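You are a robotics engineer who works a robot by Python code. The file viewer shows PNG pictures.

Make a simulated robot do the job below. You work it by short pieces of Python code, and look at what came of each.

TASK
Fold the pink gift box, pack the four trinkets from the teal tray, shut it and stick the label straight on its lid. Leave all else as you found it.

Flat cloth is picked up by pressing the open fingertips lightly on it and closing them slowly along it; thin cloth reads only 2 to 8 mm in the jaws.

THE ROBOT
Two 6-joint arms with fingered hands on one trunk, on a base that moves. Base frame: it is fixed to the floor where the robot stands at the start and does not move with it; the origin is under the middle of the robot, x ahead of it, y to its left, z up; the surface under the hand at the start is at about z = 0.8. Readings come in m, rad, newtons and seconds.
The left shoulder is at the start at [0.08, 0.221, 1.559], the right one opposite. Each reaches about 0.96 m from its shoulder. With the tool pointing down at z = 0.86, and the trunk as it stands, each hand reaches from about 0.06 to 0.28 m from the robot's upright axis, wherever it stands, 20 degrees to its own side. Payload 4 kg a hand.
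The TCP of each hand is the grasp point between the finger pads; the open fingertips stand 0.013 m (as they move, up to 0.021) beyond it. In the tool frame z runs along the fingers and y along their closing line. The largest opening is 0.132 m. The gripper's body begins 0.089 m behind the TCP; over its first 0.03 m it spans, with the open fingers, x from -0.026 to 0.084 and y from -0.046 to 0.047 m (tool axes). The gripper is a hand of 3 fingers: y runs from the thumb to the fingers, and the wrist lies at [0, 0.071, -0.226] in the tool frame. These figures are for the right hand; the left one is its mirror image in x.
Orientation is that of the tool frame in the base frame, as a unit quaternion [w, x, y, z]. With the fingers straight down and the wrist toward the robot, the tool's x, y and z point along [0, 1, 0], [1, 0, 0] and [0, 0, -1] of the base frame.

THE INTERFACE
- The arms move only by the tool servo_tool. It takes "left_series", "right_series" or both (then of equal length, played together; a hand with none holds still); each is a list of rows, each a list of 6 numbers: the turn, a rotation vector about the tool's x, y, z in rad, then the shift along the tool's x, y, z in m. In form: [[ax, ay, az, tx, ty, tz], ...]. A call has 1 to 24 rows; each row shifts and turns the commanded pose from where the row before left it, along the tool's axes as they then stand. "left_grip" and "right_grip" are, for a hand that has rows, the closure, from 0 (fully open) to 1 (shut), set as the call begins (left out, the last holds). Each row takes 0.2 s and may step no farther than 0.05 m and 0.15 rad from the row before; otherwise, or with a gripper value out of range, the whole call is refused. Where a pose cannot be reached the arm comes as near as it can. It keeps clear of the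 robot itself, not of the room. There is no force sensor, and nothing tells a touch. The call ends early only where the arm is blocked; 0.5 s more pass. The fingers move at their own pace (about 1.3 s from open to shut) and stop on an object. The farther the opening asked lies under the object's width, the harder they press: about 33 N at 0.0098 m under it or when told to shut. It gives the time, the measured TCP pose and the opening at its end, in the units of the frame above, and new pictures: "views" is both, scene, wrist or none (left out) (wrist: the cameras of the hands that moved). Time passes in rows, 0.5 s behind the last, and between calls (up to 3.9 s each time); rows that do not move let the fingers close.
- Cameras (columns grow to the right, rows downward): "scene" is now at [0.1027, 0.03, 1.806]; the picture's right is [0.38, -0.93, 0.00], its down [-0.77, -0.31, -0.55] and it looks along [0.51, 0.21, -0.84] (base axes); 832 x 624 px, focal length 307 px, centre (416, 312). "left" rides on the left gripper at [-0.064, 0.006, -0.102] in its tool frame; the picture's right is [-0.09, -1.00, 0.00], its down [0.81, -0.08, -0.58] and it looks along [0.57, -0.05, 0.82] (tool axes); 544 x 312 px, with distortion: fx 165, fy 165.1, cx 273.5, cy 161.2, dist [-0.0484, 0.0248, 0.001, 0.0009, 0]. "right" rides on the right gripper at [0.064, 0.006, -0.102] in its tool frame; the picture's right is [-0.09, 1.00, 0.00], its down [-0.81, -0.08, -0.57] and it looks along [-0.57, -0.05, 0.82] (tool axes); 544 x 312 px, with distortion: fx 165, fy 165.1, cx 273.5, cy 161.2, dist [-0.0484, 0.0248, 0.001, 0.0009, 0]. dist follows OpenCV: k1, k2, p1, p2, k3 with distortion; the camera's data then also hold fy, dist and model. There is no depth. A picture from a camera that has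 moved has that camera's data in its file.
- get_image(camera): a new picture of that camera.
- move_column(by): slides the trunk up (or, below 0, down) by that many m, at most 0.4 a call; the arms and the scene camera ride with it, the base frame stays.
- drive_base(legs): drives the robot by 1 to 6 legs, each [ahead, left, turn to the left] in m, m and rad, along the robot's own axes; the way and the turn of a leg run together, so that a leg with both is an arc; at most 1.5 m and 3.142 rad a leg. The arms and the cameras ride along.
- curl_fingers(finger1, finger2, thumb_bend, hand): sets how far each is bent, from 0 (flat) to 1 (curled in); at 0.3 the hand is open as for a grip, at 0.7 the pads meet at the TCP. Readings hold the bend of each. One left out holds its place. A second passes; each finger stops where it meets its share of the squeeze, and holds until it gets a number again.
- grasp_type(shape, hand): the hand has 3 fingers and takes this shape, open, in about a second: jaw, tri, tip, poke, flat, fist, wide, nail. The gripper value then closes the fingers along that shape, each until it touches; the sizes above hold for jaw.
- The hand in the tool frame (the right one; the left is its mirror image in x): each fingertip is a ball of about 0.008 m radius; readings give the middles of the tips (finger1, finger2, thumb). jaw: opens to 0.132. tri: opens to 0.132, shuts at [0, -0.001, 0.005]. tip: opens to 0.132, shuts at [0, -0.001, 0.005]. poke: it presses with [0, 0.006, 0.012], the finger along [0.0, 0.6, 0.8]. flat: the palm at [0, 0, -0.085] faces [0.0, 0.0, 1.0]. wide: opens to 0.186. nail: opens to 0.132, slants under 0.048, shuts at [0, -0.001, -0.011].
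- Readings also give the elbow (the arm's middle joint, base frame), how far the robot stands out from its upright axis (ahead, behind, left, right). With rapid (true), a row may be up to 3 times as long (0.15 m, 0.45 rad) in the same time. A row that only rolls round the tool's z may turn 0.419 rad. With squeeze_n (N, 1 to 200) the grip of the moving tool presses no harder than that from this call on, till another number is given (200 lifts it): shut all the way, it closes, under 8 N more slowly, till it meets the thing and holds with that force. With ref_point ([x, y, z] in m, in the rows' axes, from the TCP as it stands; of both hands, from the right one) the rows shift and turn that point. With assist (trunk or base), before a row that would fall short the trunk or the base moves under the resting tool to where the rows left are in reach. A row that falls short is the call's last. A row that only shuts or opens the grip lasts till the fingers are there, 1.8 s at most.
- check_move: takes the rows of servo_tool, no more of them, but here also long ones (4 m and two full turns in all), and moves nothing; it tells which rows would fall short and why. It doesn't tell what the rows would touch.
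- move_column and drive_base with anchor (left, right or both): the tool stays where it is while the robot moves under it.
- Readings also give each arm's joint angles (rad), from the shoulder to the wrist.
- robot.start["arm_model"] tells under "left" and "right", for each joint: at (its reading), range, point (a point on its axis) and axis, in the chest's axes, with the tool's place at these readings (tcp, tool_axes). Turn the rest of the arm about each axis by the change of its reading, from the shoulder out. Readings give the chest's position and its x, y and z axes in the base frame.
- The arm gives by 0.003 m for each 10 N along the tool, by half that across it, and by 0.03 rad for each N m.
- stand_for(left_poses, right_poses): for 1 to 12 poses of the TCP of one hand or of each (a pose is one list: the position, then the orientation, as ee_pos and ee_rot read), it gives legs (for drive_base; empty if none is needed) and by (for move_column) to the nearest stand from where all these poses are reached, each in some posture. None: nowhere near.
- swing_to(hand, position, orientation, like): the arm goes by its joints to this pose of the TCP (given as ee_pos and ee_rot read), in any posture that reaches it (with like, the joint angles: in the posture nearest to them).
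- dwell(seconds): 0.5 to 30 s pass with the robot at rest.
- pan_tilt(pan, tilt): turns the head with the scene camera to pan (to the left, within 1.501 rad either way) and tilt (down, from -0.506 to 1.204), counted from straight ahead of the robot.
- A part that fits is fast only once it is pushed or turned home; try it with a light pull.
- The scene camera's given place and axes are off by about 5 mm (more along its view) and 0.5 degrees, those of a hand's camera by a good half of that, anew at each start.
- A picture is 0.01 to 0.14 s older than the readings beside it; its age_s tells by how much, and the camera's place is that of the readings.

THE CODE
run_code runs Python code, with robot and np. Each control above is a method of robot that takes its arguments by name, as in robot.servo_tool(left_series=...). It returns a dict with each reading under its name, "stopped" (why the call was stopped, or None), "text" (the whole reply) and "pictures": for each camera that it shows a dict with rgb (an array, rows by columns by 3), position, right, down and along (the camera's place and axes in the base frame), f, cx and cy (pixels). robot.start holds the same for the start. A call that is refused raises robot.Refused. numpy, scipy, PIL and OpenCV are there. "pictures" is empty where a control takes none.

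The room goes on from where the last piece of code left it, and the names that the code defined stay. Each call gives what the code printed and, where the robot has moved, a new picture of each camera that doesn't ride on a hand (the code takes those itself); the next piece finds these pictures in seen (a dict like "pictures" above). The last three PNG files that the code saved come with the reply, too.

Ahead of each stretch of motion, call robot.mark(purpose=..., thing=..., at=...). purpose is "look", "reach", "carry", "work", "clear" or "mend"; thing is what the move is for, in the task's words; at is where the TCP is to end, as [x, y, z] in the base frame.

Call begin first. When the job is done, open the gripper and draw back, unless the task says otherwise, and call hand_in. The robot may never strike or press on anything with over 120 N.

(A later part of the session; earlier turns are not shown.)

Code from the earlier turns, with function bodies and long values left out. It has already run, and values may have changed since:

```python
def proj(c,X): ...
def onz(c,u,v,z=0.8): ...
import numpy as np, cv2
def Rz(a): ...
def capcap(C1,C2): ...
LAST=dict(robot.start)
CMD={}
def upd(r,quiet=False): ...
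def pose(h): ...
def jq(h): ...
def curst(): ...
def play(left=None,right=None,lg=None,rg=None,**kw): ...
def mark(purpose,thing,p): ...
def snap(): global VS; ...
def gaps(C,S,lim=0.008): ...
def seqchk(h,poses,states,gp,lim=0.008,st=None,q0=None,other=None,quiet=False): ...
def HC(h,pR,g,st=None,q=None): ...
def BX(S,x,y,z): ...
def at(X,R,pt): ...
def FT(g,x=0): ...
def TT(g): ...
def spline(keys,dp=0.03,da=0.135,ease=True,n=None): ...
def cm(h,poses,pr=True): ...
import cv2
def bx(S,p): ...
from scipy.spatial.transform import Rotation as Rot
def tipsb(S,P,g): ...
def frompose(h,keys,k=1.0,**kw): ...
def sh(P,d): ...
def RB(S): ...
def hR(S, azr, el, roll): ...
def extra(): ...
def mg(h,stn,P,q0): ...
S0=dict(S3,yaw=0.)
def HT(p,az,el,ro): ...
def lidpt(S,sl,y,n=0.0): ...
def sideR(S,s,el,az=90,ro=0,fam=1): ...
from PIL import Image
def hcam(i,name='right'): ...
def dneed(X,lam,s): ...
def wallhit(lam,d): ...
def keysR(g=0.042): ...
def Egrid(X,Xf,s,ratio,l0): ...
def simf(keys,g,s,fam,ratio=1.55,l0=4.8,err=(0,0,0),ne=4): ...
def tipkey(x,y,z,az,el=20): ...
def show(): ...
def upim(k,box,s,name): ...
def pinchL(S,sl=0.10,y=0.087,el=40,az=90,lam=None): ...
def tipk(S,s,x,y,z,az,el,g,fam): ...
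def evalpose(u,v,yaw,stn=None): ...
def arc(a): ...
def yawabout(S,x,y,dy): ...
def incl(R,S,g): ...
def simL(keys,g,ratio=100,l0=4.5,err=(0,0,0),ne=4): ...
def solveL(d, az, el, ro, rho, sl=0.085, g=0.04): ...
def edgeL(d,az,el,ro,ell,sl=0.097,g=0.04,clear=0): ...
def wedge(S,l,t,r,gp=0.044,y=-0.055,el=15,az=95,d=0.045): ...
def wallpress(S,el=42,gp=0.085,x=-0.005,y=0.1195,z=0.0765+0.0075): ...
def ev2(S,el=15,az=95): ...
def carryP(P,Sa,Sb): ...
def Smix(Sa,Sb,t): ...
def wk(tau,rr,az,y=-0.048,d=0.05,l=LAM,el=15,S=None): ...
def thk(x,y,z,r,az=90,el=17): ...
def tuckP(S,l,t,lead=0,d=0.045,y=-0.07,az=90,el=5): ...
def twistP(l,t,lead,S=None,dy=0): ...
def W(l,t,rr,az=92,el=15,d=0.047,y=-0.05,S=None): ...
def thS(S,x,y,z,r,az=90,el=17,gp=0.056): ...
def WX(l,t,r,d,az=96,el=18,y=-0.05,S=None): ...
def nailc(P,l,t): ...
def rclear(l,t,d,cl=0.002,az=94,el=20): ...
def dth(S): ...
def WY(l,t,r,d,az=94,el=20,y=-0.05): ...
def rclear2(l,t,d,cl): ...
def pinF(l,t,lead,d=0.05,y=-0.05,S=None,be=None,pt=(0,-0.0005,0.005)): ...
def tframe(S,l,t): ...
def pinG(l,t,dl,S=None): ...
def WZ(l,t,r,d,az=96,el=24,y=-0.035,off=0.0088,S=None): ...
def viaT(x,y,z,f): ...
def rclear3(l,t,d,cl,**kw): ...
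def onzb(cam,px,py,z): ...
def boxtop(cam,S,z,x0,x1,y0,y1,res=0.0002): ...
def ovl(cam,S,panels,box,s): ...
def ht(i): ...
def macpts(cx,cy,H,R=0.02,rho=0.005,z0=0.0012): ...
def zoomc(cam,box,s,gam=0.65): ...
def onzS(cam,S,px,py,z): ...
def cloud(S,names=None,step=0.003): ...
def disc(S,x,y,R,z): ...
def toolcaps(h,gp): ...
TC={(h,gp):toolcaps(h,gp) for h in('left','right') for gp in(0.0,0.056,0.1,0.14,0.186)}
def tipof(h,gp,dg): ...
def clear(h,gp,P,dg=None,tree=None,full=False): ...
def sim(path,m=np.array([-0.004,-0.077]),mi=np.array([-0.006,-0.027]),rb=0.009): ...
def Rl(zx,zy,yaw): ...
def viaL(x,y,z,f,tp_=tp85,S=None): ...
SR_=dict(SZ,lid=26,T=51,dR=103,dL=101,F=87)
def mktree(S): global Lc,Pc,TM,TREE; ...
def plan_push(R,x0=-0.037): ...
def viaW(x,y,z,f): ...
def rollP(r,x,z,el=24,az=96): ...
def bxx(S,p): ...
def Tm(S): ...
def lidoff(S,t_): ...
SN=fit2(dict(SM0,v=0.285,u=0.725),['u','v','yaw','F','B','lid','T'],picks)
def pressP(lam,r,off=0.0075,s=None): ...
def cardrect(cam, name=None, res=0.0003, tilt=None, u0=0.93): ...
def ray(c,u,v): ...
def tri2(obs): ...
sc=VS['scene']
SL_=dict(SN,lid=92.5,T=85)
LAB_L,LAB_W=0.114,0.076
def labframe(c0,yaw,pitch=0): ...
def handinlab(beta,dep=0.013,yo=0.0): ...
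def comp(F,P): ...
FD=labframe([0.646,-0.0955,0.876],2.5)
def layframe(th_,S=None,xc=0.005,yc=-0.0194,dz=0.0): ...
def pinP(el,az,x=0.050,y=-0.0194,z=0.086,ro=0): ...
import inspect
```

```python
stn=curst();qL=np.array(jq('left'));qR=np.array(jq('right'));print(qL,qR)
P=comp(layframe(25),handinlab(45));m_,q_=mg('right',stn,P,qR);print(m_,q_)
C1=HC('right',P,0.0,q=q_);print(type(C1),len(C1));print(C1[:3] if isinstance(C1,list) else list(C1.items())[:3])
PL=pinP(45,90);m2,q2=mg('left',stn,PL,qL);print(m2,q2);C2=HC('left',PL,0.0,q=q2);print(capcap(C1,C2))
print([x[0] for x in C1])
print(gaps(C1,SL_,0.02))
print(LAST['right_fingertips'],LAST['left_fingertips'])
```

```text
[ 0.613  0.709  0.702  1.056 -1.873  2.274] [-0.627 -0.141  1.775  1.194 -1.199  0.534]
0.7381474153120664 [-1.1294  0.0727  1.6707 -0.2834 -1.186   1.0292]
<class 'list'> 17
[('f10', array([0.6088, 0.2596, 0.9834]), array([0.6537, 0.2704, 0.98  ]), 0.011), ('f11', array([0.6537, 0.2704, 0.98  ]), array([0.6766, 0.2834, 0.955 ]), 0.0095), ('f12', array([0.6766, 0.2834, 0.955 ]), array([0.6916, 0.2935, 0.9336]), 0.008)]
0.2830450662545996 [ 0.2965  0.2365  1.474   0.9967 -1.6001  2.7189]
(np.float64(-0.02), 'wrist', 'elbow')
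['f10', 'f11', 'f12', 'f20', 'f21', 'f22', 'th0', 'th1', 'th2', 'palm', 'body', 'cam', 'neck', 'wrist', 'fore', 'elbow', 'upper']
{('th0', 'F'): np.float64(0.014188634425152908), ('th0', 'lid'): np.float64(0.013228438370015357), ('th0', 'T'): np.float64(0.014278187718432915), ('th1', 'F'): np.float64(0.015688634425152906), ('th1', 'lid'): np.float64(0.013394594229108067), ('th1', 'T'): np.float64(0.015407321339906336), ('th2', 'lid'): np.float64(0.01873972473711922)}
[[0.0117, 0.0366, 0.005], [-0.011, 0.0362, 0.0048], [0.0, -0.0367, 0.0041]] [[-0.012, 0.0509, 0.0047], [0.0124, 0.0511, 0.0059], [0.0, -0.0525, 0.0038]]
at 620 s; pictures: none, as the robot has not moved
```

```python
def rotbox(S,piv_xy,deg):
    pv=BX(S,piv_xy[0],piv_xy[1],0);Rr=Rz(deg);c0=np.array([S['u'],S['v'],S['z']]);c1=pv+Rr@(c0-pv)
    S2=dict(S);S2['u'],S2['v'],S2['yaw']=c1[0],c1[1],S['yaw']+deg;return S2
def pin2(S,az,el,ro,x=0.048,y=-0.0194,z=0.0848,g_=0.0):
    R=hR(S,az,el,ro);tips=np.array([FT(g_,0.012),FT(g_,-0.012),TT(g_)]);zz=(tips@R.T)[:,2];low=tips[zz<zz.min()+0.0015].mean(0)
    return at(BX(S,x,y,z),R,low),int((zz<zz.min()+0.0015).sum())
out=[]
for nm,S in [('now',SL_),('r20',rotbox(SL_,(0,0.04),20)),('r35',rotbox(SL_,(0,0.04),35)),('l35',rotbox(SL_,(0,-0.07),35))]:
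    print(nm,round(S['u'],3),round(S['v'],3),round(S['yaw'],1))
    for be in (20,35,45,55):
        P=comp(layframe(25,S),handinlab(be));m_,q_=mg('right',stn,P,[-1.1294,0.0727,1.6707,-0.2834,-1.186,1.0292])
        if m_<0.1: print('  be',be,'right no',round(m_,2));continue
        C1=HC('right',P,0.0,q=q_);res=[]
        for az in (30,50,70,90,110,130):
            for el in (30,45,60,75):
                for ro in (0,90,180,-90):
                    PL,nt=pin2(S,az,el,ro);m2,q2=mg('left',stn,PL,qL)
                    if m2<0.12: continue
                    d=capcap(C1,HC('left',PL,0.0,q=q2));res.append((round(float(d[0]),3),round(m2,2),az,el,ro,nt,d[1],d[2],np.round(q2,1).tolist()))
        res.sort(key=lambda r:-min(r[0],0.04)-0.02*min(r[1],0.5))
        print('  be',be,'mR',round(m_,2),np.round(q_,2))
        for r in res[:3]: print('      ',r)
        r2=[r for r in res if r[5]>=2]
        for r in r2[:2]: print('    2 ',r)
```

```text
now 0.726 0.286 -30.0
  be 20 mR 0.49 [-1.21  0.32  1.41 -0.43 -1.52  1.42]
       (-0.041, 0.19, 130, 45, 180, 2, 'wrist', 'fore', [0.4, 0.1, 1.5, 1.5, -1.8, 1.6])
       (-0.059, 0.23, 130, 60, 180, 2, 'wrist', 'fore', [0.3, 0.1, 1.6, 1.2, -1.8, 1.7])
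       (-0.078, 0.29, 90, 45, 90, 1, 'wrist', 'elbow', [0.3, 0.2, 1.5, 1.0, -1.6, 2.7])
    2  (-0.041, 0.19, 130, 45, 180, 2, 'wrist', 'fore', [0.4, 0.1, 1.5, 1.5, -1.8, 1.6])
    2  (-0.059, 0.23, 130, 60, 180, 2, 'wrist', 'fore', [0.3, 0.1, 1.6, 1.2, -1.8, 1.7])
  be 35 mR 0.68 [-1.18  0.16  1.59 -0.37 -1.33  1.2 ]
       (-0.022, 0.19, 130, 45, 180, 2, 'wrist', 'elbow', [0.4, 0.1, 1.5, 1.5, -1.8, 1.6])
       (-0.023, 0.23, 130, 60, 180, 2, 'wrist', 'elbow', [0.3, 0.1, 1.6, 1.2, -1.8, 1.7])
       (-0.038, 0.24, 130, 75, 180, 2, 'wrist', 'fore', [0.2, 0.1, 1.8, 1.0, -1.8, 1.8])
    2  (-0.022, 0.19, 130, 45, 180, 2, 'wrist', 'elbow', [0.4, 0.1, 1.5, 1.5, -1.8, 1.6])
    2  (-0.023, 0.23, 130, 60, 180, 2, 'wrist', 'elbow', [0.3, 0.1, 1.6, 1.2, -1.8, 1.7])
  be 45 mR 0.74 [-1.13  0.07  1.67 -0.28 -1.19  1.03]
       (0.005, 0.19, 130, 45, 180, 2, 'wrist', 'elbow', [0.4, 0.1, 1.5, 1.5, -1.8, 1.6])
       (0.002, 0.23, 130, 60, 180, 2, 'wrist', 'elbow', [0.3, 0.1, 1.6, 1.2, -1.8, 1.7])
       (-0.001, 0.16, 70, 30, 90, 1, 'wrist', 'elbow', [0.3, 0.5, 0.9, 1.1, -1.8, 2.5])
    2  (0.005, 0.19, 130, 45, 180, 2, 'wrist', 'elbow', [0.4, 0.1, 1.5, 1.5, -1.8, 1.6])
    2  (0.002, 0.23, 130, 60, 180, 2, 'wrist', 'elbow', [0.3, 0.1, 1.6, 1.2, -1.8, 1.7])
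  be 55 mR 0.81 [-1.06 -0.    1.72 -0.15 -1.04  0.81]
       (0.03, 0.16, 70, 30, 90, 1, 'cam', 'elbow', [0.3, 0.5, 0.9, 1.1, -1.8, 2.5])
       (0.027, 0.29, 90, 30, 90, 1, 'wrist', 'elbow', [0.4, 0.3, 1.2, 1.2, -1.7, 2.7])
       (0.028, 0.19, 130, 45, 180, 2, 'cam', 'fore', [0.4, 0.1, 1.5, 1.5, -1.8, 1.6])
    2  (0.028, 0.19, 130, 45, 180, 2, 'cam', 'fore', [0.4, 0.1, 1.5, 1.5, -1.8, 1.6])
    2  (0.024, 0.24, 130, 75, 180, 2, 'cam', 'fore', [0.2, 0.1, 1.8, 1.0, -1.8, 1.8])
r20 0.739 0.281 -10.0
  be 20 mR 0.59 [-1.1   0.14  1.65 -0.29 -1.41  0.97]
       (0.025, 0.44, 130, 30, 180, 2, 'cam', 'fore', [0.5, 0.0, 1.4, 1.7, -1.6, 1.4])
       (0.016, 0.53, 130, 45, 180, 2, 'cam', 'fore', [0.4, -0.0, 1.6, 1.5, -1.5, 1.6])
       (0.013, 0.55, 130, 60, 180, 2, 'wrist', 'fore', [0.3, 0.0, 1.7, 1.2, -1.5, 1.8])
    2  (0.025, 0.44, 130, 30, 180, 2, 'cam', 'fore', [0.5, 0.0, 1.4, 1.7, -1.6, 1.4])
    2  (0.016, 0.53, 130, 45, 180, 2, 'cam', 'fore', [0.4, -0.0, 1.6, 1.5, -1.5, 1.6])
  be 35 mR 0.77 [-1.    0.03  1.75 -0.11 -1.23  0.67]
       (0.039, 0.33, 70, 30, 90, 1, 'cam', 'elbow', [0.4, 0.4, 1.1, 1.2, -1.6, 2.7])
       (0.044, 0.2, 110, 45, 180, 2, 'cam', 'fore', [0.4, 0.2, 1.4, 1.5, -1.8, 1.5])
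       (0.046, 0.19, 50, 30, 90, 1, 'f22', 'f22', [0.3, 0.6, 0.7, 1.1, -1.8, 2.4])
    2  (0.044, 0.2, 110, 45, 180, 2, 'cam', 'fore', [0.4, 0.2, 1.4, 1.5, -1.8, 1.5])
    2  (0.032, 0.44, 130, 30, 180, 2, 'f12', 'body', [0.5, 0.0, 1.4, 1.7, -1.6, 1.4])
  be 45 mR 0.79 [-0.91 -0.02  1.77  0.07 -1.14  0.42]
       (0.04, 0.33, 70, 30, 90, 1, 'f22', 'f21', [0.4, 0.4, 1.1, 1.2, -1.6, 2.7])
       (0.042, 0.24, 110, 60, 180, 2, 'f22', 'f21', [0.3, 0.2, 1.6, 1.2, -1.8, 1.7])
       (0.046, 0.2, 110, 45, 180, 2, 'f22', 'f21', [0.4, 0.2, 1.4, 1.5, -1.8, 1.5])
    2  (0.042, 0.24, 110, 60, 180, 2, 'f22', 'f21', [0.3, 0.2, 1.6, 1.2, -1.8, 1.7])
    2  (0.046, 0.2, 110, 45, 180, 2, 'f22', 'f21', [0.4, 0.2, 1.4, 1.5, -1.8, 1.5])
  be 55 mR 0.81 [-0.81 -0.04  1.76  0.28 -1.08  0.13]
       (0.039, 0.33, 70, 30, 90, 1, 'f22', 'f21', [0.4, 0.4, 1.1, 1.2, -1.6, 2.7])
       (0.04, 0.24, 110, 60, 180, 2, 'f22', 'f21', [0.3, 0.2, 1.6, 1.2, -1.8, 1.7])
       (0.044, 0.2, 110, 45, 180, 2, 'f22', 'f21', [0.4, 0.2, 1.4, 1.5, -1.8, 1.5])
    2  (0.04, 0.24, 110, 60, 180, 2, 'f22', 'f21', [0.3, 0.2, 1.6, 1.2, -1.8, 1.7])
    2  (0.044, 0.2, 110, 45, 180, 2, 'f22', 'f21', [0.4, 0.2, 1.4, 1.5, -1.8, 1.5])
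r35 0.749 0.281 5.0
  be 20 mR 0.66 [-0.97  0.07  1.74 -0.13 -1.35  0.59]
       (0.042, 0.46, 110, 60, 180, 2, 'f12', 'f20', [0.4, 0.1, 1.6, 1.2, -1.5, 1.8])
       (0.048, 0.43, 110, 45, 180, 2, 'f12', 'f20', [0.4, 0.1, 1.5, 1.5, -1.6, 1.6])
       (0.052, 0.35, 110, 30, 180, 2, 'f22', 'th1', [0.5, 0.1, 1.3, 1.7, -1.7, 1.4])
    2  (0.042, 0.46, 110, 60, 180, 2, 'f12', 'f20', [0.4, 0.1, 1.6, 1.2, -1.5, 1.8])
    2  (0.048, 0.43, 110, 45, 180, 2, 'f12', 'f20', [0.4, 0.1, 1.5, 1.5, -1.6, 1.6])
  be 35 mR 0.76 [-0.83  0.01  1.77  0.14 -1.24  0.22]
       (0.044, 0.46, 110, 60, 180, 2, 'f22', 'f21', [0.4, 0.1, 1.6, 1.2, -1.5, 1.8])
       (0.041, 0.44, 110, 75, 180, 2, 'f12', 'f20', [0.2, 0.1, 1.7, 0.9, -1.6, 1.9])
       (0.048, 0.43, 110, 45, 180, 2, 'f22', 'f21', [0.4, 0.1, 1.5, 1.5, -1.6, 1.6])
    2  (0.044, 0.46, 110, 60, 180, 2, 'f22', 'f21', [0.4, 0.1, 1.6, 1.2, -1.5, 1.8])
    2  (0.041, 0.44, 110, 75, 180, 2, 'f12', 'f20', [0.2, 0.1, 1.7, 0.9, -1.6, 1.9])
  be 45 mR 0.78 [-0.73  0.01  1.75  0.33 -1.22 -0.04]
       (0.042, 0.46, 110, 60, 180, 2, 'f22', 'f21', [0.4, 0.1, 1.6, 1.2, -1.5, 1.8])
       (0.046, 0.43, 110, 45, 180, 2, 'f22', 'f21', [0.4, 0.1, 1.5, 1.5, -1.6, 1.6])
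       (0.048, 0.35, 110, 30, 180, 2, 'f22', 'th1', [0.5, 0.1, 1.3, 1.7, -1.7, 1.4])
    2  (0.042, 0.46, 110, 60, 180, 2, 'f22', 'f21', [0.4, 0.1, 1.6, 1.2, -1.5, 1.8])
    2  (0.046, 0.43, 110, 45, 180, 2, 'f22', 'f21', [0.4, 0.1, 1.5, 1.5, -1.6, 1.6])
  be 55 mR 0.76 [-0.63  0.03  1.68  0.52 -1.25 -0.31]
       (0.04, 0.46, 110, 60, 180, 2, 'f22', 'f21', [0.4, 0.1, 1.6, 1.2, -1.5, 1.8])
       (0.044, 0.43, 110, 45, 180, 2, 'f22', 'f21', [0.4, 0.1, 1.5, 1.5, -1.6, 1.6])
       (0.047, 0.35, 110, 30, 180, 2, 'f22', 'th1', [0.5, 0.1, 1.3, 1.7, -1.7, 1.4])
    2  (0.04, 0.46, 110, 60, 180, 2, 'f22', 'f21', [0.4, 0.1, 1.6, 1.2, -1.5, 1.8])
    2  (0.044, 0.43, 110, 45, 180, 2, 'f22', 'f21', [0.4, 0.1, 1.5, 1.5, -1.6, 1.6])
l35 0.685 0.295 5.0
  be 20 mR 0.63 [-1.13  0.02  1.8  -0.2  -1.38  0.74]
       (0.042, 0.24, 110, 30, 180, 2, 'wrist', 'elbow', [0.6, -0.0, 1.4, 1.7, -1.8, 1.5])
       (0.037, 0.32, 110, 45, 180, 2, 'cam', 'fore', [0.6, -0.0, 1.6, 1.5, -1.7, 1.6])
       (0.031, 0.58, 130, 30, 180, 2, 'f12', 'body', [0.6, -0.2, 1.7, 1.8, -1.4, 1.4])
    2  (0.042, 0.24, 110, 30, 180, 2, 'wrist', 'elbow', [0.6, -0.0, 1.4, 1.7, -1.8, 1.5])
    2  (0.037, 0.32, 110, 45, 180, 2, 'cam', 'fore', [0.6, -0.0, 1.6, 1.5, -1.7, 1.6])
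  be 35 mR 0.71 [-0.99 -0.06  1.86  0.05 -1.23  0.39]
       (0.044, 0.36, 110, 60, 180, 2, 'f22', 'f21', [0.5, -0.0, 1.8, 1.2, -1.6, 1.7])
       (0.041, 0.36, 110, 75, 180, 2, 'f12', 'f20', [0.3, -0.0, 1.9, 1.0, -1.6, 1.9])
       (0.048, 0.32, 110, 45, 180, 2, 'f22', 'f21', [0.6, -0.0, 1.6, 1.5, -1.7, 1.6])
    2  (0.044, 0.36, 110, 60, 180, 2, 'f22', 'f21', [0.5, -0.0, 1.8, 1.2, -1.6, 1.7])
    2  (0.041, 0.36, 110, 75, 180, 2, 'f12', 'f20', [0.3, -0.0, 1.9, 1.0, -1.6, 1.9])
  be 45 mR 0.72 [-0.88 -0.09  1.85  0.25 -1.19  0.11]
       (0.042, 0.36, 110, 60, 180, 2, 'f22', 'f21', [0.5, -0.0, 1.8, 1.2, -1.6, 1.7])
       (0.046, 0.32, 110, 45, 180, 2, 'f22', 'f21', [0.6, -0.0, 1.6, 1.5, -1.7, 1.6])
       (0.038, 0.36, 110, 75, 180, 2, 'f22', 'f21', [0.3, -0.0, 1.9, 1.0, -1.6, 1.9])
    2  (0.042, 0.36, 110, 60, 180, 2, 'f22', 'f21', [0.5, -0.0, 1.8, 1.2, -1.6, 1.7])
    2  (0.046, 0.32, 110, 45, 180, 2, 'f22', 'f21', [0.6, -0.0, 1.6, 1.5, -1.7, 1.6])
  be 55 mR 0.76 [-0.77 -0.08  1.8   0.46 -1.19 -0.18]
       (0.04, 0.36, 110, 60, 180, 2, 'f22', 'f21', [0.5, -0.0, 1.8, 1.2, -1.6, 1.7])
       (0.044, 0.32, 110, 45, 180, 2, 'f22', 'f21', [0.6, -0.0, 1.6, 1.5, -1.7, 1.6])
       (0.035, 0.58, 130, 30, 180, 2, 'f12', 'body', [0.6, -0.2, 1.7, 1.8, -1.4, 1.4])
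    2  (0.04, 0.36, 110, 60, 180, 2, 'f22', 'f21', [0.5, -0.0, 1.8, 1.2, -1.6, 1.7])
    2  (0.044, 0.32, 110, 45, 180, 2, 'f22', 'f21', [0.6, -0.0, 1.6, 1.5, -1.7, 1.6])
at 620 s; pictures: none, as the robot has not moved
```

```python
for be in (10,15,20,25,30):
    P=comp(FD,handinlab(be));m_,q_=mg('right',stn,P,qR);Pp=(P[0]-0.045*P[1][:,2],P[1]);m3,q3=mg('right',stn,Pp,q_);print(be,round(m_,2),np.round(q_,2),round(m3,2),np.round(q3,2))
P0=pose('right');print(tipsb(SL_,P0,0.056))
# thumb push
gp_=0.056
def thP(S,azT,el,ro,x,y=-0.092,z=0.050):
    return at(BX(S,x,y,z),hR(S0,azT,el,ro),TT(gp_))
for ro in (90,-90): print(ro,np.round(hR(S0,239,26,ro),2))
```

```text
10 0.34 [-0.4  -0.82  1.97 -0.45 -0.32  0.55] 0.25 [-1.34 -0.91  1.98 -1.04 -0.93  1.72]
15 0.34 [-0.01 -0.81  1.97  0.66 -0.38 -0.82] 0.26 [ 1.   -0.89  1.98  1.   -1.07 -1.81]
20 0.36 [ 0.31 -0.79  1.96  0.93 -0.66 -1.31] 0.31 [ 1.13 -0.84  1.97  0.93 -1.26 -1.89]
25 0.4 [ 0.5  -0.75  1.96  0.96 -0.89 -1.5 ] 0.37 [ 1.13 -0.78  1.96  0.9  -1.35 -1.9 ]
30 0.44 [ 0.61 -0.71  1.94  0.95 -1.06 -1.6 ] 0.43 [ 1.1  -0.73  1.95  0.88 -1.43 -1.91]
[array([-0.0081, -0.0738,  0.1199]), array([-0.0091, -0.0844,  0.0984]), array([-0.0815, -0.0777,  0.1117])]
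90 [[ 0.23  0.86  0.46]
 [ 0.38 -0.52  0.77]
 [ 0.9   0.   -0.44]]
-90 [[-0.23 -0.86  0.46]
 [-0.38  0.52  0.77]
 [-0.9   0.   -0.44]]
at 620 s; pictures: none, as the robot has not moved
```

```python
def jtrace(h,poses,q0=None,pr=True):
    qq=np.array(jq(h) if q0 is None else q0);st_=curst();o=[]
    for i,P in enumerate(poses):
        m_,q2=mg(h,st_,P,qq);o.append((m_,np.abs(q2-qq).max(),q2));qq=q2
        if pr: print(i,'m %.2f dq %.2f'%o[-1][:2],np.round(q2,2),np.round(P[0],3))
    return o
BE=35
Hl=handinlab(BE);PG=comp(FD,Hl);PPRE=(PG[0]-0.045*PG[1][:,2],PG[1])
piv=(0,0.055);S1=rotbox(SL_,piv,16);S2=rotbox(SL_,piv,33)
xw=-0.0805-0.008
K1=thP(SL_,236,24,62,-0.104,z=0.088);K2=thP(SL_,233,20,42,-0.098,z=0.052);K3=thP(S1,230,18,36,xw,z=0.050);K4=thP(S2,227,16,30,xw,z=0.050)
for K,S in ((K1,SL_),(K2,SL_),(K3,S1),(K4,S2)):
    m_,q_=mg('right',stn,K,qR);print(round(m_,2),np.round(q_,2),tipsb(S,K,gp_),{k:round(float(v),4) for k,v in gaps(HC('right',K,gp_,q=q_),S,0.012).items()})
print(S2['u'],S2['v'],S2['yaw'])
```

```text
0.71 [-0.75 -0.18  1.86  0.82 -1.2   0.37] [array([-0.044 , -0.077 ,  0.1301]), array([-0.0333, -0.0864,  0.1107]), array([-0.104 , -0.092 ,  0.0895])] {}
0.75 [-0.84 -0.19  1.81  0.58 -1.07  0.22] [array([-0.0557, -0.0748,  0.1117]), array([-0.0386, -0.0824,  0.0966]), array([-0.098 , -0.092 ,  0.0535])] {('f22', 'lid'): 0.0091, ('th2', 'F'): 0.0059}
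0.73 [-0.71 -0.22  1.83  0.56 -1.09  0.07] [array([-0.0493, -0.0874,  0.1141]), array([-0.0338, -0.0998,  0.1007]), array([-0.0885, -0.092 ,  0.0515])] {('th1', 'F'): 0.0115, ('th2', 'F'): -0.0037, ('th2', 'T'): 0.0048}
0.74 [-0.61 -0.21  1.82  0.52 -1.08 -0.04] [array([-0.0559, -0.0969,  0.1178]), array([-0.0439, -0.1141,  0.1062]), array([-0.0885, -0.092 ,  0.0515])] {('th2', 'F'): -0.0039, ('th2', 'T'): 0.0047}
0.7561417733711682 0.27870164272957054 3.0234239584798104
at 620 s; pictures: none, as the robot has not moved
```

```python
K2=thP(SL_,233,20,42,-0.098,z=0.055);K3=thP(S1,230,18,36,xw,z=0.053);K4=thP(S2,227,16,30,xw,z=0.053)
cmd,nom=frompose('right',[K1,K2,K3,K4],k=0.0,dp=0.016,da=0.12)
print(len(cmd));o=jtrace('right',nom,pr=False);print(min(x[0] for x in o),max(x[1] for x in o))
for P,x in list(zip(nom,o))[:8]: print(tipsb(SL_,P,gp_)[2],{k:round(float(v),4) for k,v in gaps(HC('right',P,gp_,q=x[2]),SL_,0.008).items()})
ok=cm('right',cmd)
print(capcap(HC('right',K4,gp_,q=o[-1][2]),HC('left',pose('left'),0.085,q=qL)))
for S in (SL_,S1,S2): print({k:round(float(v),4) for k,v in gaps(HC('left',pose('left'),0.085,q=qL),S,0.03).items()})
```

```text
15
0.7059790129109349 0.08982358838054172
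[-0.0871 -0.0807  0.1094] {}
[-0.0952 -0.0852  0.1047] {}
[-0.1011 -0.0889  0.0995] {}
[-0.104  -0.0912  0.0939] {}
[-0.1037 -0.0921  0.088 ] {}
[-0.1021 -0.0922  0.0771] {}
[-0.1    -0.0921  0.0635] {('th2', 'F'): 0.0073}
[-0.0954 -0.0928  0.0557] {('th2', 'F'): 0.0031}
   CM: every row is in reach
(np.float64(0.233), 'f12', 'th2')
{}
{}
{}
at 620 s; pictures: scene
```

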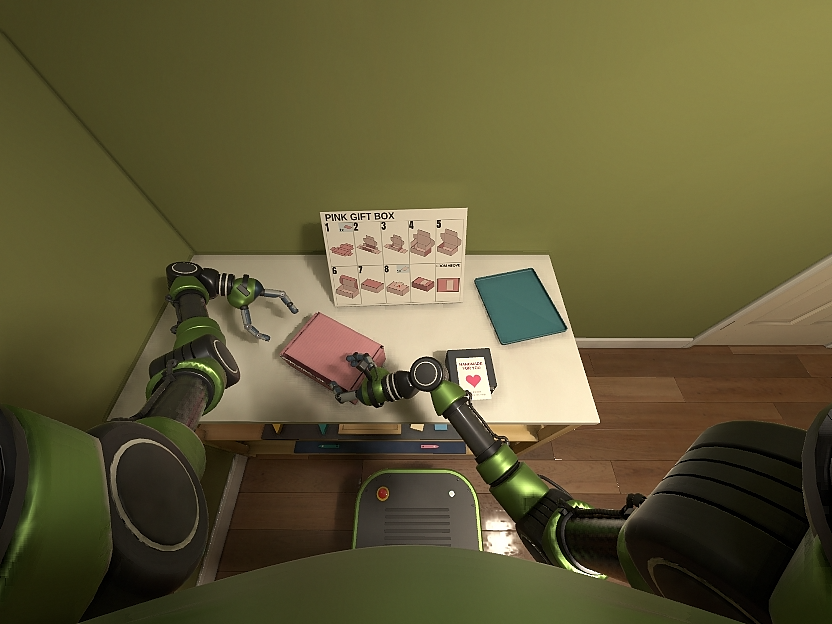

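```python
mark('work','pink gift box',K4[0])
r_=play(right=cmd);print(r_['stopped'] if isinstance(r_,dict) else r_)
print(np.round(pose('right')[0]-K4[0],4))
snap();upim('scene',(250,280,520,430),5,'a.png')
Image.fromarray(np.vstack([VS['left']['rgb'],VS['right']['rgb']])).resize((1088,1248),Image.BICUBIC).save('b.png')
```

```text
left p [0.7904 0.43   0.9176] err mm [ 1.1 -1.2  1.3] deg [-0.1  0.2 -0. ] gap 0.0854 q [ 0.61  0.71  0.7   1.06 -1.87  2.27]
right p [0.6894 0.1705 0.8871] err mm [-0.2 -2.7 -0.8] deg [-0.   0.2  0. ] gap 0.0561 q [-0.6  -0.23  1.85  0.52 -1.09 -0.04]
None
[-0.0002 -0.0027 -0.0008]
at 623 s; pictures: scene, a.png, b.png
```

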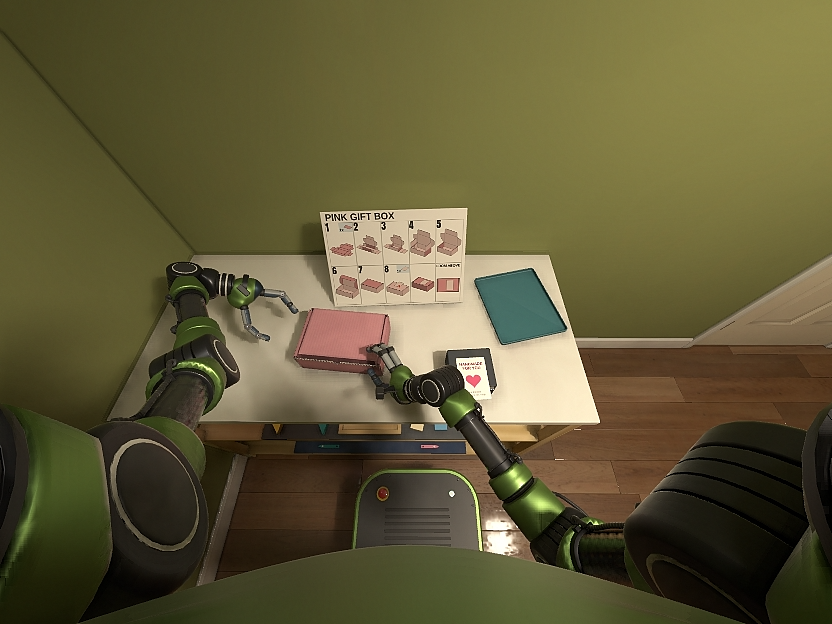

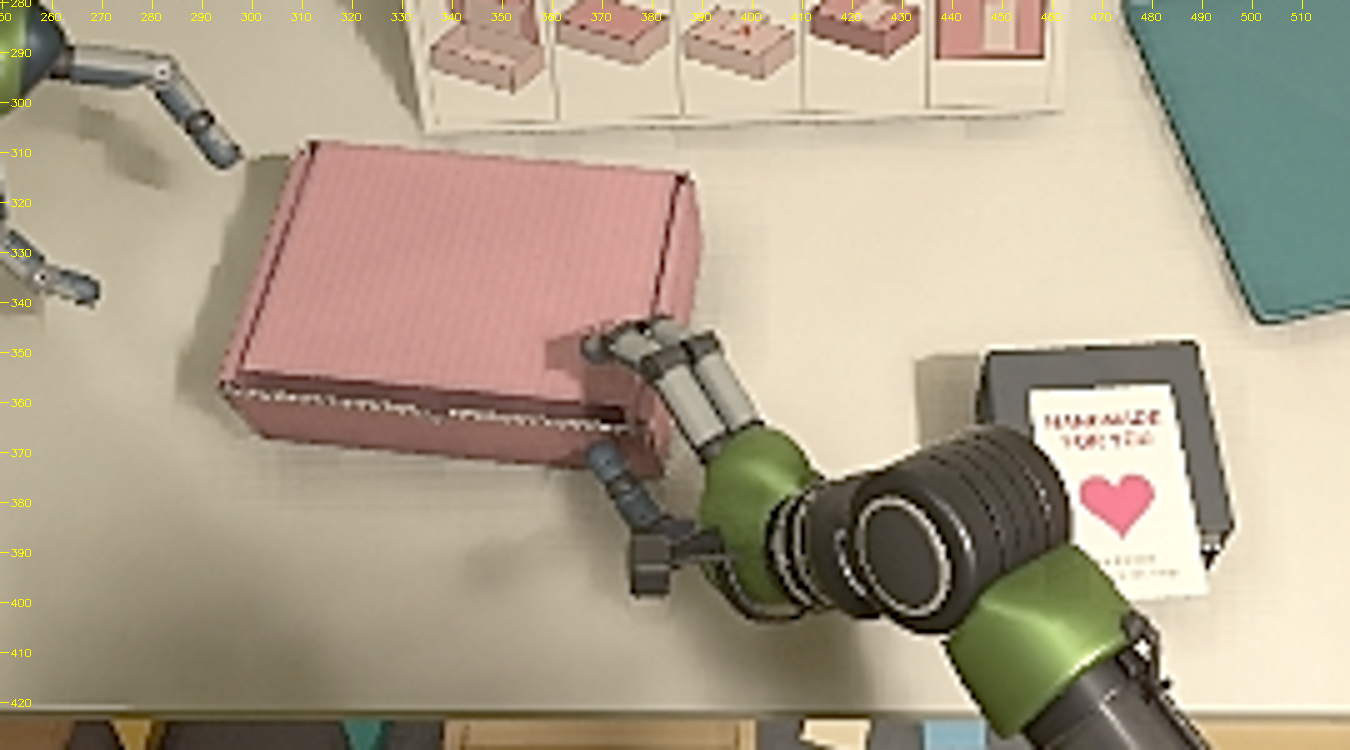

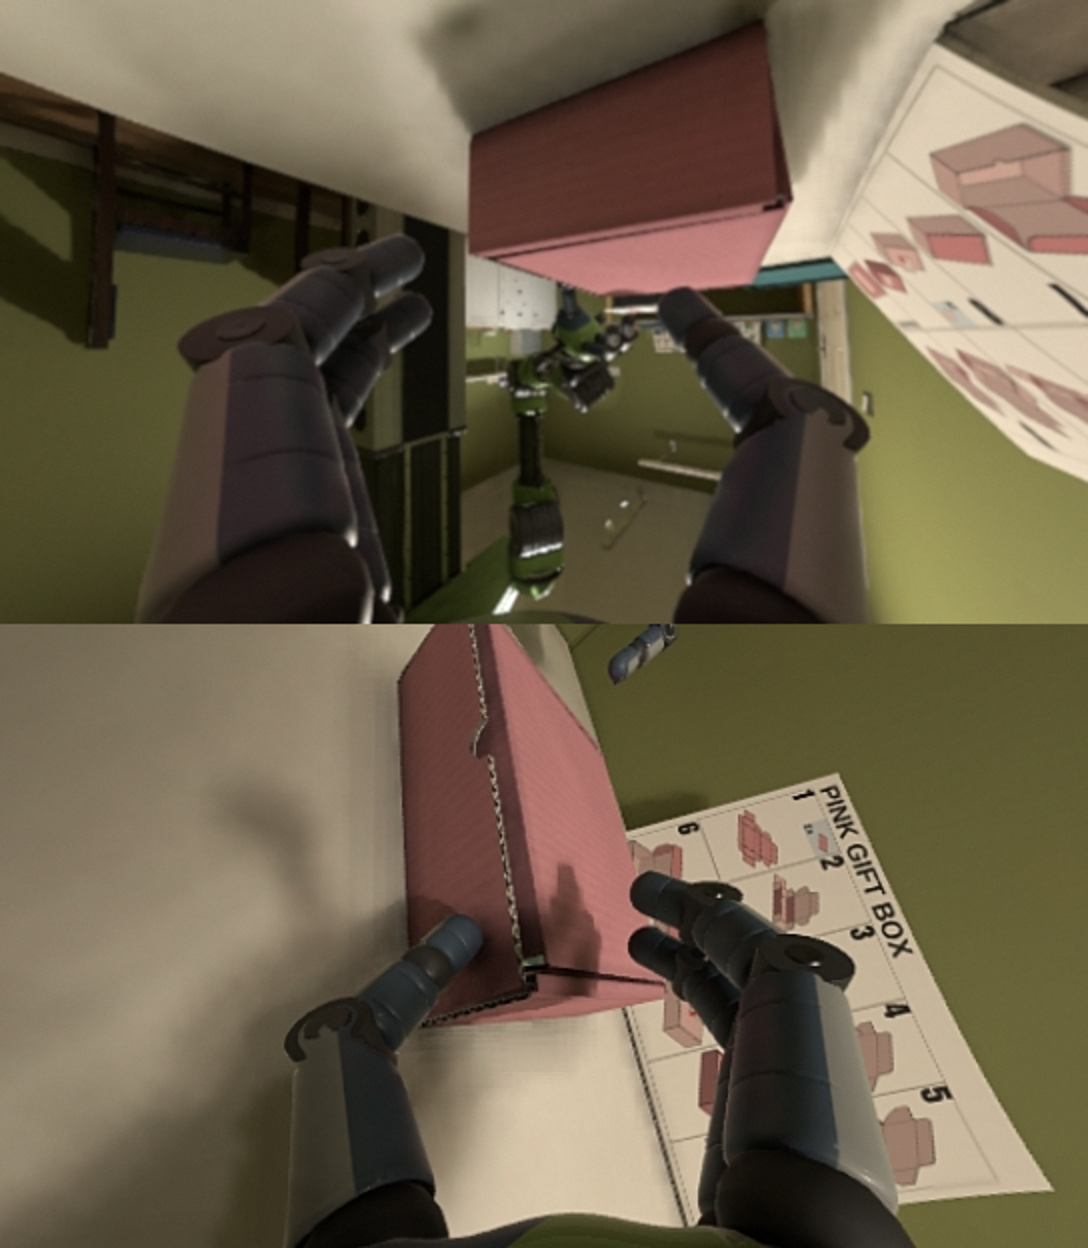

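```python
sc=VS['scene']
pts={'lidBL':(312.4,308.2),'lidBR':(385.2,314.2),'lidFL':(298.3,353.4)}
for k,p in pts.items(): print(k,np.round(onz(sc,p[0],p[1],0.8015+0.0762),4))
print([np.round(bx(SL_,lidpt(SL_,s,y)),4) for s in (0,0.15) for y in (0.1,)])
```

```text
lidBL [0.8651 0.3639 0.8777]
lidBR [0.842  0.1442 0.8777]
lidFL [0.7172 0.3771 0.8777]
[array([0.0815, 0.1   , 0.0749]), array([-0.0685,  0.1   ,  0.0769])]
at 623 s; pictures: none, as the robot has not moved
```

```python
SQ=dict(SL_);SQ.update(u=0.773,v=0.2613,yaw=-5.7)
for be in (30,35,40):
    P=comp(layframe(25,SQ),handinlab(be));m_,q_=mg('right',stn,P,[-1.,0.03,1.75,-0.11,-1.23,0.67]);C1=HC('right',P,0.0,q=q_)
    print('be',be,round(m_,2),np.round(q_,2))
    for az in (105,115,125):
        for el in (35,45,55):
            PL,nt=pin2(SQ,az,el,180);m2,q2=mg('left',stn,PL,qL);C2=HC('left',PL,0.0,q=q2)
            print('   ',az,el,round(m2,2),np.round(q2,2),capcap(C1,C2),{k:round(float(v),4) for k,v in gaps(C2,SQ,0.008).items()} if be==35 else '')
```

```text
be 30 0.74 [-0.9   0.05  1.74 -0.07 -1.27  0.57]
    105 35 0.2 [ 0.39  0.32  1.09  1.62 -1.81  1.42] (np.float64(0.051), 'f22', 'th1') 
    105 45 0.25 [ 0.36  0.28  1.25  1.48 -1.76  1.52] (np.float64(0.052), 'f22', 'f21') 
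    105 55 0.28 [ 0.31  0.26  1.38  1.32 -1.73  1.61] (np.float64(0.049), 'f22', 'f21') 
    115 35 0.36 [ 0.41  0.2   1.26  1.65 -1.64  1.46] (np.float64(0.049), 'th2', 'f21') 
    115 45 0.41 [ 0.37  0.18  1.39  1.48 -1.6   1.57] (np.float64(0.044), 'f12', 'f20') 
    115 55 0.44 [ 0.31  0.17  1.5   1.31 -1.57  1.68] (np.float64(0.04), 'f12', 'f20') 
    125 35 0.54 [ 0.4   0.09  1.4   1.67 -1.47  1.48] (np.float64(0.038), 'f12', 'body') 
    125 45 0.59 [ 0.36  0.08  1.52  1.48 -1.42  1.61] (np.float64(0.033), 'f12', 'f20') 
    125 55 0.61 [ 0.31  0.09  1.61  1.28 -1.4   1.75] (np.float64(0.029), 'f12', 'f20') 
be 35 0.78 [-0.86  0.03  1.75  0.01 -1.22  0.45]
    105 35 0.2 [ 0.39  0.32  1.09  1.62 -1.81  1.42] (np.float64(0.05), 'f22', 'th1') {('f10', 'lid'): 0.0014, ('f11', 'lid'): -0.0014, ('f12', 'lid'): 0.0001, ('f20', 'lid'): 0.0011, ('f21', 'lid'): -0.0017, ('f22', 'lid'): -0.0002}
    105 45 0.25 [ 0.36  0.28  1.25  1.48 -1.76  1.52] (np.float64(0.051), 'f22', 'f21') {('f11', 'lid'): 0.0035, ('f12', 'lid'): 0.0001, ('f21', 'lid'): 0.0032, ('f22', 'lid'): -0.0002}
    105 55 0.28 [ 0.31  0.26  1.38  1.32 -1.73  1.61] (np.float64(0.048), 'f22', 'f21') {('f12', 'lid'): 0.0001, ('f21', 'lid'): 0.0079, ('f22', 'lid'): -0.0002}
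    115 35 0.36 [ 0.41  0.2   1.26  1.65 -1.64  1.46] (np.float64(0.049), 'f22', 'f21') {('f10', 'lid'): 0.0013, ('f11', 'lid'): -0.0014, ('f12', 'lid'): 0.0001, ('f20', 'lid'): 0.001, ('f21', 'lid'): -0.0017, ('f22', 'lid'): -0.0002}
    115 45 0.41 [ 0.37  0.18  1.39  1.48 -1.6   1.57] (np.float64(0.045), 'f12', 'f20') {('f11', 'lid'): 0.0034, ('f12', 'lid'): 0.0001, ('f21', 'lid'): 0.0031, ('f22', 'lid'): -0.0002}
    115 55 0.44 [ 0.31  0.17  1.5   1.31 -1.57  1.68] (np.float64(0.041), 'f12', 'f20') {('f12', 'lid'): 0.0001, ('f21', 'lid'): 0.0078, ('f22', 'lid'): -0.0002}
    125 35 0.54 [ 0.4   0.09  1.4   1.67 -1.47  1.48] (np.float64(0.038), 'f12', 'body') {('f10', 'lid'): 0.0011, ('f11', 'lid'): -0.0015, ('f12', 'lid'): -0.0, ('f20', 'lid'): 0.0009, ('f21', 'lid'): -0.0018, ('f22', 'lid'): -0.0003}
    125 45 0.59 [ 0.36  0.08  1.52  1.48 -1.42  1.61] (np.float64(0.034), 'f12', 'f20') {('f11', 'lid'): 0.0033, ('f12', 'lid'): 0.0001, ('f21', 'lid'): 0.0031, ('f22', 'lid'): -0.0002}
    125 55 0.61 [ 0.31  0.09  1.61  1.28 -1.4   1.75] (np.float64(0.03), 'f12', 'f20') {('f12', 'lid'): 0.0001, ('f21', 'lid'): 0.0078, ('f22', 'lid'): -0.0002}
be 40 0.81 [-0.81  0.01  1.76  0.11 -1.19  0.32]
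    105 35 0.2 [ 0.39  0.32  1.09  1.62 -1.81  1.42] (np.float64(0.05), 'f22', 'th1') 
    105 45 0.25 [ 0.36  0.28  1.25  1.48 -1.76  1.52] (np.float64(0.05), 'f22', 'f21') 
    105 55 0.28 [ 0.31  0.26  1.38  1.32 -1.73  1.61] (np.float64(0.047), 'f22', 'f21') 
    115 35 0.36 [ 0.41  0.2   1.26  1.65 -1.64  1.46] (np.float64(0.048), 'f22', 'f21') 
    115 45 0.41 [ 0.37  0.18  1.39  1.48 -1.6   1.57] (np.float64(0.045), 'f22', 'f21') 
    115 55 0.44 [ 0.31  0.17  1.5   1.31 -1.57  1.68] (np.float64(0.042), 'f12', 'f20') 
    125 35 0.54 [ 0.4   0.09  1.4   1.67 -1.47  1.48] (np.float64(0.039), 'f12', 'body') 
    125 45 0.59 [ 0.36  0.08  1.52  1.48 -1.42  1.61] (np.float64(0.035), 'f12', 'f20') 
    125 55 0.61 [ 0.31  0.09  1.61  1.28 -1.4   1.75] (np.float64(0.031), 'f12', 'f20')
at 623 s; pictures: none, as the robot has not moved
```

```python
BE=35;Hl=handinlab(BE);PG=comp(FD,Hl);PPRE=(PG[0]-0.045*PG[1][:,2],PG[1])
A_=HT(pose('right')[0]+[-0.04,-0.012,0.003],226,14,26);B_=HT([0.585,0.07,0.886],222,7,13);C_=HT([0.556,-0.05,0.878],218.5,1,2)
cmd,nom=frompose('right',[A_,B_,C_,PPRE],k=0.0,dp=0.03,da=0.12)
o=jtrace('right',nom);ok=cm('right',cmd)
for P,x in list(zip(nom,o))[:5]: print({k:round(float(v),4) for k,v in gaps(HC('right',P,0.05,q=x[2]),SQ,0.012).items()})
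for P,x in list(zip(nom,o))[::2]:
    C=HC('right',P,0.04,q=x[2]);print({n:(np.round(a,3).tolist(),np.round(b,3).tolist()) for n,a,b,r in C if n in('elbow','th0')})
```

```text
0 m 0.69 dq 0.04 [-0.63 -0.27  1.87  0.49 -1.05 -0.03] [0.672 0.167 0.889]
1 m 0.63 dq 0.09 [-0.68 -0.35  1.93  0.44 -0.98 -0.01] [0.645 0.156 0.89 ]
2 m 0.59 dq 0.09 [-0.71 -0.44  1.98  0.38 -0.89 -0.01] [0.623 0.136 0.889]
3 m 0.56 dq 0.09 [-0.71 -0.53  2.01  0.35 -0.8  -0.04] [0.606 0.113 0.888]
4 m 0.54 dq 0.09 [-0.69 -0.6   2.03  0.33 -0.71 -0.09] [0.592 0.087 0.887]
5 m 0.48 dq 0.09 [-0.64 -0.68  2.03  0.34 -0.62 -0.18] [0.581 0.06  0.885]
6 m 0.41 dq 0.19 [-0.55 -0.74  2.03  0.42 -0.55 -0.37] [0.571 0.032 0.883]
7 m 0.36 dq 0.37 [-0.35 -0.79  2.01  0.64 -0.54 -0.74] [0.563 0.004 0.881]
8 m 0.34 dq 0.50 [ 0.03 -0.81  2.    0.9  -0.73 -1.25] [ 0.558 -0.025  0.879]
9 m 0.35 dq 0.48 [ 0.52 -0.8   1.98  0.95 -1.06 -1.62] [ 0.556 -0.054  0.878]
10 m 0.39 dq 0.33 [ 0.85 -0.76  1.96  0.91 -1.31 -1.81] [ 0.557 -0.084  0.877]
11 m 0.45 dq 0.17 [ 1.02 -0.7   1.94  0.87 -1.45 -1.89] [ 0.56  -0.113  0.877]
12 m 0.48 dq 0.05 [ 1.07 -0.67  1.93  0.86 -1.49 -1.91] [ 0.563 -0.128  0.876]
   CM: right hand would fall short: row 10, 11, 12, 13 (row 10: the arm would meet the robot's body; short by 0.024 m and 0.017 rad; the last pose is in reach with the trunk moved by 0.1 m; with assist the robot looks for a place from which the rows are in reach)
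{}
{}
{}
{}
{}
{'th0': ([0.594, 0.105, 0.888], [0.613, 0.14, 0.859]), 'elbow': ([0.28, -0.204, 1.034], [0.28, -0.204, 1.034])}
{'th0': ([0.545, 0.075, 0.882], [0.568, 0.108, 0.854]), 'elbow': ([0.235, -0.248, 1.05], [0.235, -0.248, 1.05])}
{'th0': ([0.515, 0.026, 0.872], [0.542, 0.058, 0.846]), 'elbow': ([0.19, -0.282, 1.075], [0.19, -0.282, 1.075])}
{'th0': ([0.495, -0.028, 0.861], [0.526, 0.002, 0.837]), 'elbow': ([0.139, -0.282, 1.102], [0.139, -0.282, 1.102])}
{'th0': ([0.482, -0.084, 0.852], [0.516, -0.055, 0.83]), 'elbow': ([0.084, -0.157, 1.12], [0.084, -0.157, 1.12])}
{'th0': ([0.482, -0.142, 0.848], [0.517, -0.114, 0.827]), 'elbow': ([0.179, 0.007, 1.107], [0.179, 0.007, 1.107])}
{'th0': ([0.487, -0.185, 0.846], [0.523, -0.158, 0.826]), 'elbow': ([0.235, 0.012, 1.088], [0.235, 0.012, 1.088])}
at 623 s; pictures: scene
```

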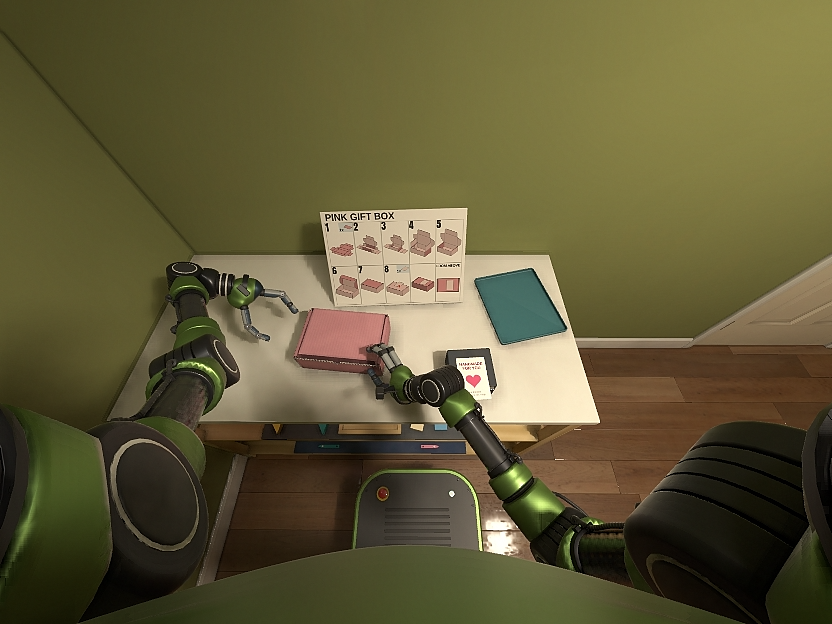

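```python
def sto(du,dv,dz=0): return (stn[0]+np.array([du,dv,dz]),stn[1])
def trace2(h,st_,poses,q0):
    qq=np.array(q0);o=[]
    for P in poses:
        m_,q2=mg(h,st_,P,qq);o.append((m_,np.abs(q2-qq).max(),q2));qq=q2
    return o
qR=np.array(jq('right'));qL=np.array(jq('left'))
for be in (20,30):
  Hl_=handinlab(be);PG_=comp(FD,Hl_);PP_=(PG_[0]-0.045*PG_[1][:,2],PG_[1]);PLy=comp(layframe(25,SQ),Hl_)
  for du,dv in [(-0.1,0),(-0.15,0),(-0.2,0),(-0.1,-0.06),(-0.15,-0.06),(-0.2,-0.06),(-0.15,-0.12),(-0.15,0.05)]:
    st_=sto(du,dv);P0=sh(pose('right'),[du,dv,0])
    path=spline([P0,sh(PP_,[-0.005,0.06,0]),PP_,PG_,sh(PG_,[-0.02,0,0.05]),sh(PLy,[0,0,0.04]),PLy],dp=0.03,da=0.12)
    o=trace2('right',st_,path,qR)
    el_=[[a for n,a,b,r in HC('right',P,0.0,st=st_,q=x[2]) if n=='elbow'][0]-st_[0] for P,x in zip(path,o)]
    C1=HC('right',PLy,0.0,st=st_,q=o[-1][2])
    best=[]
    for az in (105,115,125,135):
        PL,nt=pin2(SQ,az,60,180);m2,q2=mg('left',st_,PL,[0.31,0.17,1.5,1.31,-1.57,1.68]);best.append((az,round(m2,2),float(capcap(C1,HC('left',PL,0.0,st=st_,q=q2))[0])))
    print(be,du,dv,'min m %.2f max dq %.2f'%(min(x[0] for x in o),max(x[1] for x in o)),'q0 max %.2f'%max(x[2][0] for x in o),'elbow v max %.3f u min %.3f'%(max(e[1] for e in el_),min(e[0] for e in el_)),best)
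```

```text
20 -0.1 0 min m 0.43 max dq 0.47 q0 max 0.22 elbow v max -0.120 u min -0.127 [(105, 0.39, 0.041), (115, 0.53, 0.037), (125, 0.69, 0.026), (135, 0.85, 0.016)]
20 -0.15 0 min m 0.51 max dq 0.29 q0 max 0.20 elbow v max -0.104 u min -0.086 [(105, 0.46, 0.047), (115, 0.59, 0.037), (125, 0.74, 0.026), (135, 0.9, 0.016)]
20 -0.2 0 min m 0.60 max dq 0.20 q0 max 0.13 elbow v max -0.088 u min -0.042 [(105, -1.0, 0.047), (115, -1.0, 0.037), (125, 0.59, 0.026), (135, 0.84, 0.016)]
20 -0.1 -0.06 min m 0.46 max dq 0.51 q0 max -0.21 elbow v max -0.079 u min -0.114 [(105, 0.31, 0.014), (115, 0.45, 0.024), (125, 0.59, 0.026), (135, 0.75, 0.016)]
20 -0.15 -0.06 min m 0.53 max dq 0.33 q0 max -0.15 elbow v max -0.063 u min -0.075 [(105, -1.0, 0.047), (115, 0.52, 0.037), (125, 0.66, 0.026), (135, 0.81, 0.016)]
20 -0.2 -0.06 min m 0.62 max dq 0.24 q0 max -0.12 elbow v max -0.046 u min -0.034 [(105, -1.0, 0.047), (115, -1.0, 0.037), (125, 0.38, 0.026), (135, 0.74, 0.016)]
20 -0.15 -0.12 min m 0.58 max dq 0.22 q0 max -0.46 elbow v max -0.014 u min -0.042 [(105, -1.0, 0.047), (115, 0.32, 0.037), (125, 0.59, 0.016), (135, 0.73, 0.009)]
20 -0.15 0.05 min m 0.49 max dq 0.22 q0 max 0.45 elbow v max -0.133 u min -0.087 [(105, 0.53, 0.047), (115, 0.66, 0.037), (125, 0.82, 0.026), (135, 0.98, 0.016)]
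30 -0.1 0 min m 0.45 max dq 0.27 q0 max 0.45 elbow v max -0.139 u min -0.110 [(105, 0.39, 0.048), (115, 0.53, 0.038), (125, 0.69, 0.028), (135, 0.85, 0.017)]
30 -0.15 0 min m 0.53 max dq 0.20 q0 max 0.34 elbow v max -0.123 u min -0.068 [(105, 0.46, 0.048), (115, 0.59, 0.038), (125, 0.74, 0.028), (135, 0.9, 0.017)]
30 -0.2 0 min m 0.64 max dq 0.17 q0 max 0.29 elbow v max -0.107 u min -0.024 [(105, -1.0, 0.048), (115, -1.0, 0.038), (125, 0.59, 0.028), (135, 0.84, 0.017)]
30 -0.1 -0.06 min m 0.47 max dq 0.33 q0 max 0.09 elbow v max -0.102 u min -0.109 [(105, 0.31, 0.048), (115, 0.45, 0.038), (125, 0.59, 0.028), (135, 0.75, 0.017)]
30 -0.15 -0.06 min m 0.55 max dq 0.23 q0 max 0.06 elbow v max -0.086 u min -0.066 [(105, -1.0, 0.048), (115, 0.52, 0.038), (125, 0.66, 0.028), (135, 0.81, 0.017)]
30 -0.2 -0.06 min m 0.65 max dq 0.17 q0 max 0.06 elbow v max -0.069 u min -0.021 [(105, -1.0, 0.048), (115, -1.0, 0.038), (125, 0.38, 0.028), (135, 0.74, 0.017)]
30 -0.15 -0.12 min m 0.58 max dq 0.26 q0 max -0.22 elbow v max -0.041 u min -0.055 [(105, -1.0, 0.048), (115, 0.32, 0.038), (125, 0.59, 0.028), (135, 0.73, 0.017)]
30 -0.15 0.05 min m 0.53 max dq 0.18 q0 max 0.59 elbow v max -0.149 u min -0.067 [(105, 0.53, 0.048), (115, 0.66, 0.038), (125, 0.82, 0.028), (135, 0.98, 0.017)]
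at 623 s; pictures: none, as the robot has not moved
```

```python
import dis
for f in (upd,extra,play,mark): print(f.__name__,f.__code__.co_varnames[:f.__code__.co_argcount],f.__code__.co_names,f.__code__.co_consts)
for t in np.linspace(0,1,6):
    d=np.array([-0.13,-0.04,0])*t;st_=sto(d[0],d[1])
    print(round(t,1),{k:round(float(v),4) for k,v in gaps(HC('left',sh(pose('left'),d),0.085,st=st_,q=qL),SQ,0.025).items()},{k:round(float(v),4) for k,v in gaps(HC('right',sh(pose('right'),d),0.056,st=st_,q=qR),SQ,0.02).items()})
print(LAST.keys())
```

```text
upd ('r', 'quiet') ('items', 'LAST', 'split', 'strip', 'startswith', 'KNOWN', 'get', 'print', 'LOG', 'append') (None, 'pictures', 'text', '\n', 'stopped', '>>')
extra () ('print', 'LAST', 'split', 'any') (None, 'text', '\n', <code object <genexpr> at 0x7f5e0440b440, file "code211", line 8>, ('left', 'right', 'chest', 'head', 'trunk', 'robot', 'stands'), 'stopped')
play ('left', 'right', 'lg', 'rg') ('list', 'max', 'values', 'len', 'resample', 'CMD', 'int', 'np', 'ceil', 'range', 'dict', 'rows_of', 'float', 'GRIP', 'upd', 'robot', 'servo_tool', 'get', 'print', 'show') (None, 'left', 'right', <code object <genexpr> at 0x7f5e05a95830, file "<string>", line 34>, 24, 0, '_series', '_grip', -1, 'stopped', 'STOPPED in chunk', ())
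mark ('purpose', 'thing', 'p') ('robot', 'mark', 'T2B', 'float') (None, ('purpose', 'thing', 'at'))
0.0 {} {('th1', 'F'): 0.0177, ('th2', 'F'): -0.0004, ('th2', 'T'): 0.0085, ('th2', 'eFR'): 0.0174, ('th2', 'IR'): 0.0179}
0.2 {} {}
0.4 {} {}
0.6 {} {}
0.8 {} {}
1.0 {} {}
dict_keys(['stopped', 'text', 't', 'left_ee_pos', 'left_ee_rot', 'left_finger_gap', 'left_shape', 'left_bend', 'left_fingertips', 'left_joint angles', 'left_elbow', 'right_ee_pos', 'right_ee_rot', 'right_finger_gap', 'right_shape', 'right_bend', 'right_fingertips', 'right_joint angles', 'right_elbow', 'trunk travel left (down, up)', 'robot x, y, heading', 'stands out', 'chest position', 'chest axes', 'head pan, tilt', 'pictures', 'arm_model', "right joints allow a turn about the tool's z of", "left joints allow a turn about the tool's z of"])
at 623 s; pictures: none, as the robot has not moved
```

```python
def drive(legs):
    s0=curst();r=robot.drive_base(legs=legs);upd(r);s1=curst();D=s1[1]@s0[1].T
    for h in ('left','right'):
        p,R=CMD[h];CMD[h]=(s1[0]+D@(p-s0[0]),D@R)
    print(r['stopped'],np.round(s1[0],4),np.round(s1[1],4));show(());return r
mark('reach','label',pose('right')[0]+np.array([-0.13,-0.04,0]))
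r_=drive([[-0.13,-0.04,0.0]])
stn=curst()
for h in ('left','right'): print(h,np.round(pose(h)[0],4),np.round(CMD[h][0]-pose(h)[0],4))
snap();upim('scene',(270,250,520,390),5,'a.png')
Image.fromarray(np.vstack([VS['left']['rgb'],VS['right']['rgb']])).resize((1088,1248),Image.BICUBIC).save('b.png')
```

```text
None [0.1257 0.018  1.4056] [[ 1.      0.0058  0.0029]
 [-0.0058  1.      0.0015]
 [-0.0029 -0.0015  1.    ]]
Traceback (most recent call last):
  File "code553", line 7, in <module>
    r_=drive([[-0.13,-0.04,0.0]])
  File "code553", line 5, in drive
    print(r['stopped'],np.round(s1[0],4),np.round(s1[1],4));show(());return r
                                                            ~~~~^^^^
TypeError: show() takes 0 positional arguments but 1 was given
at 626 s; pictures: scene
```

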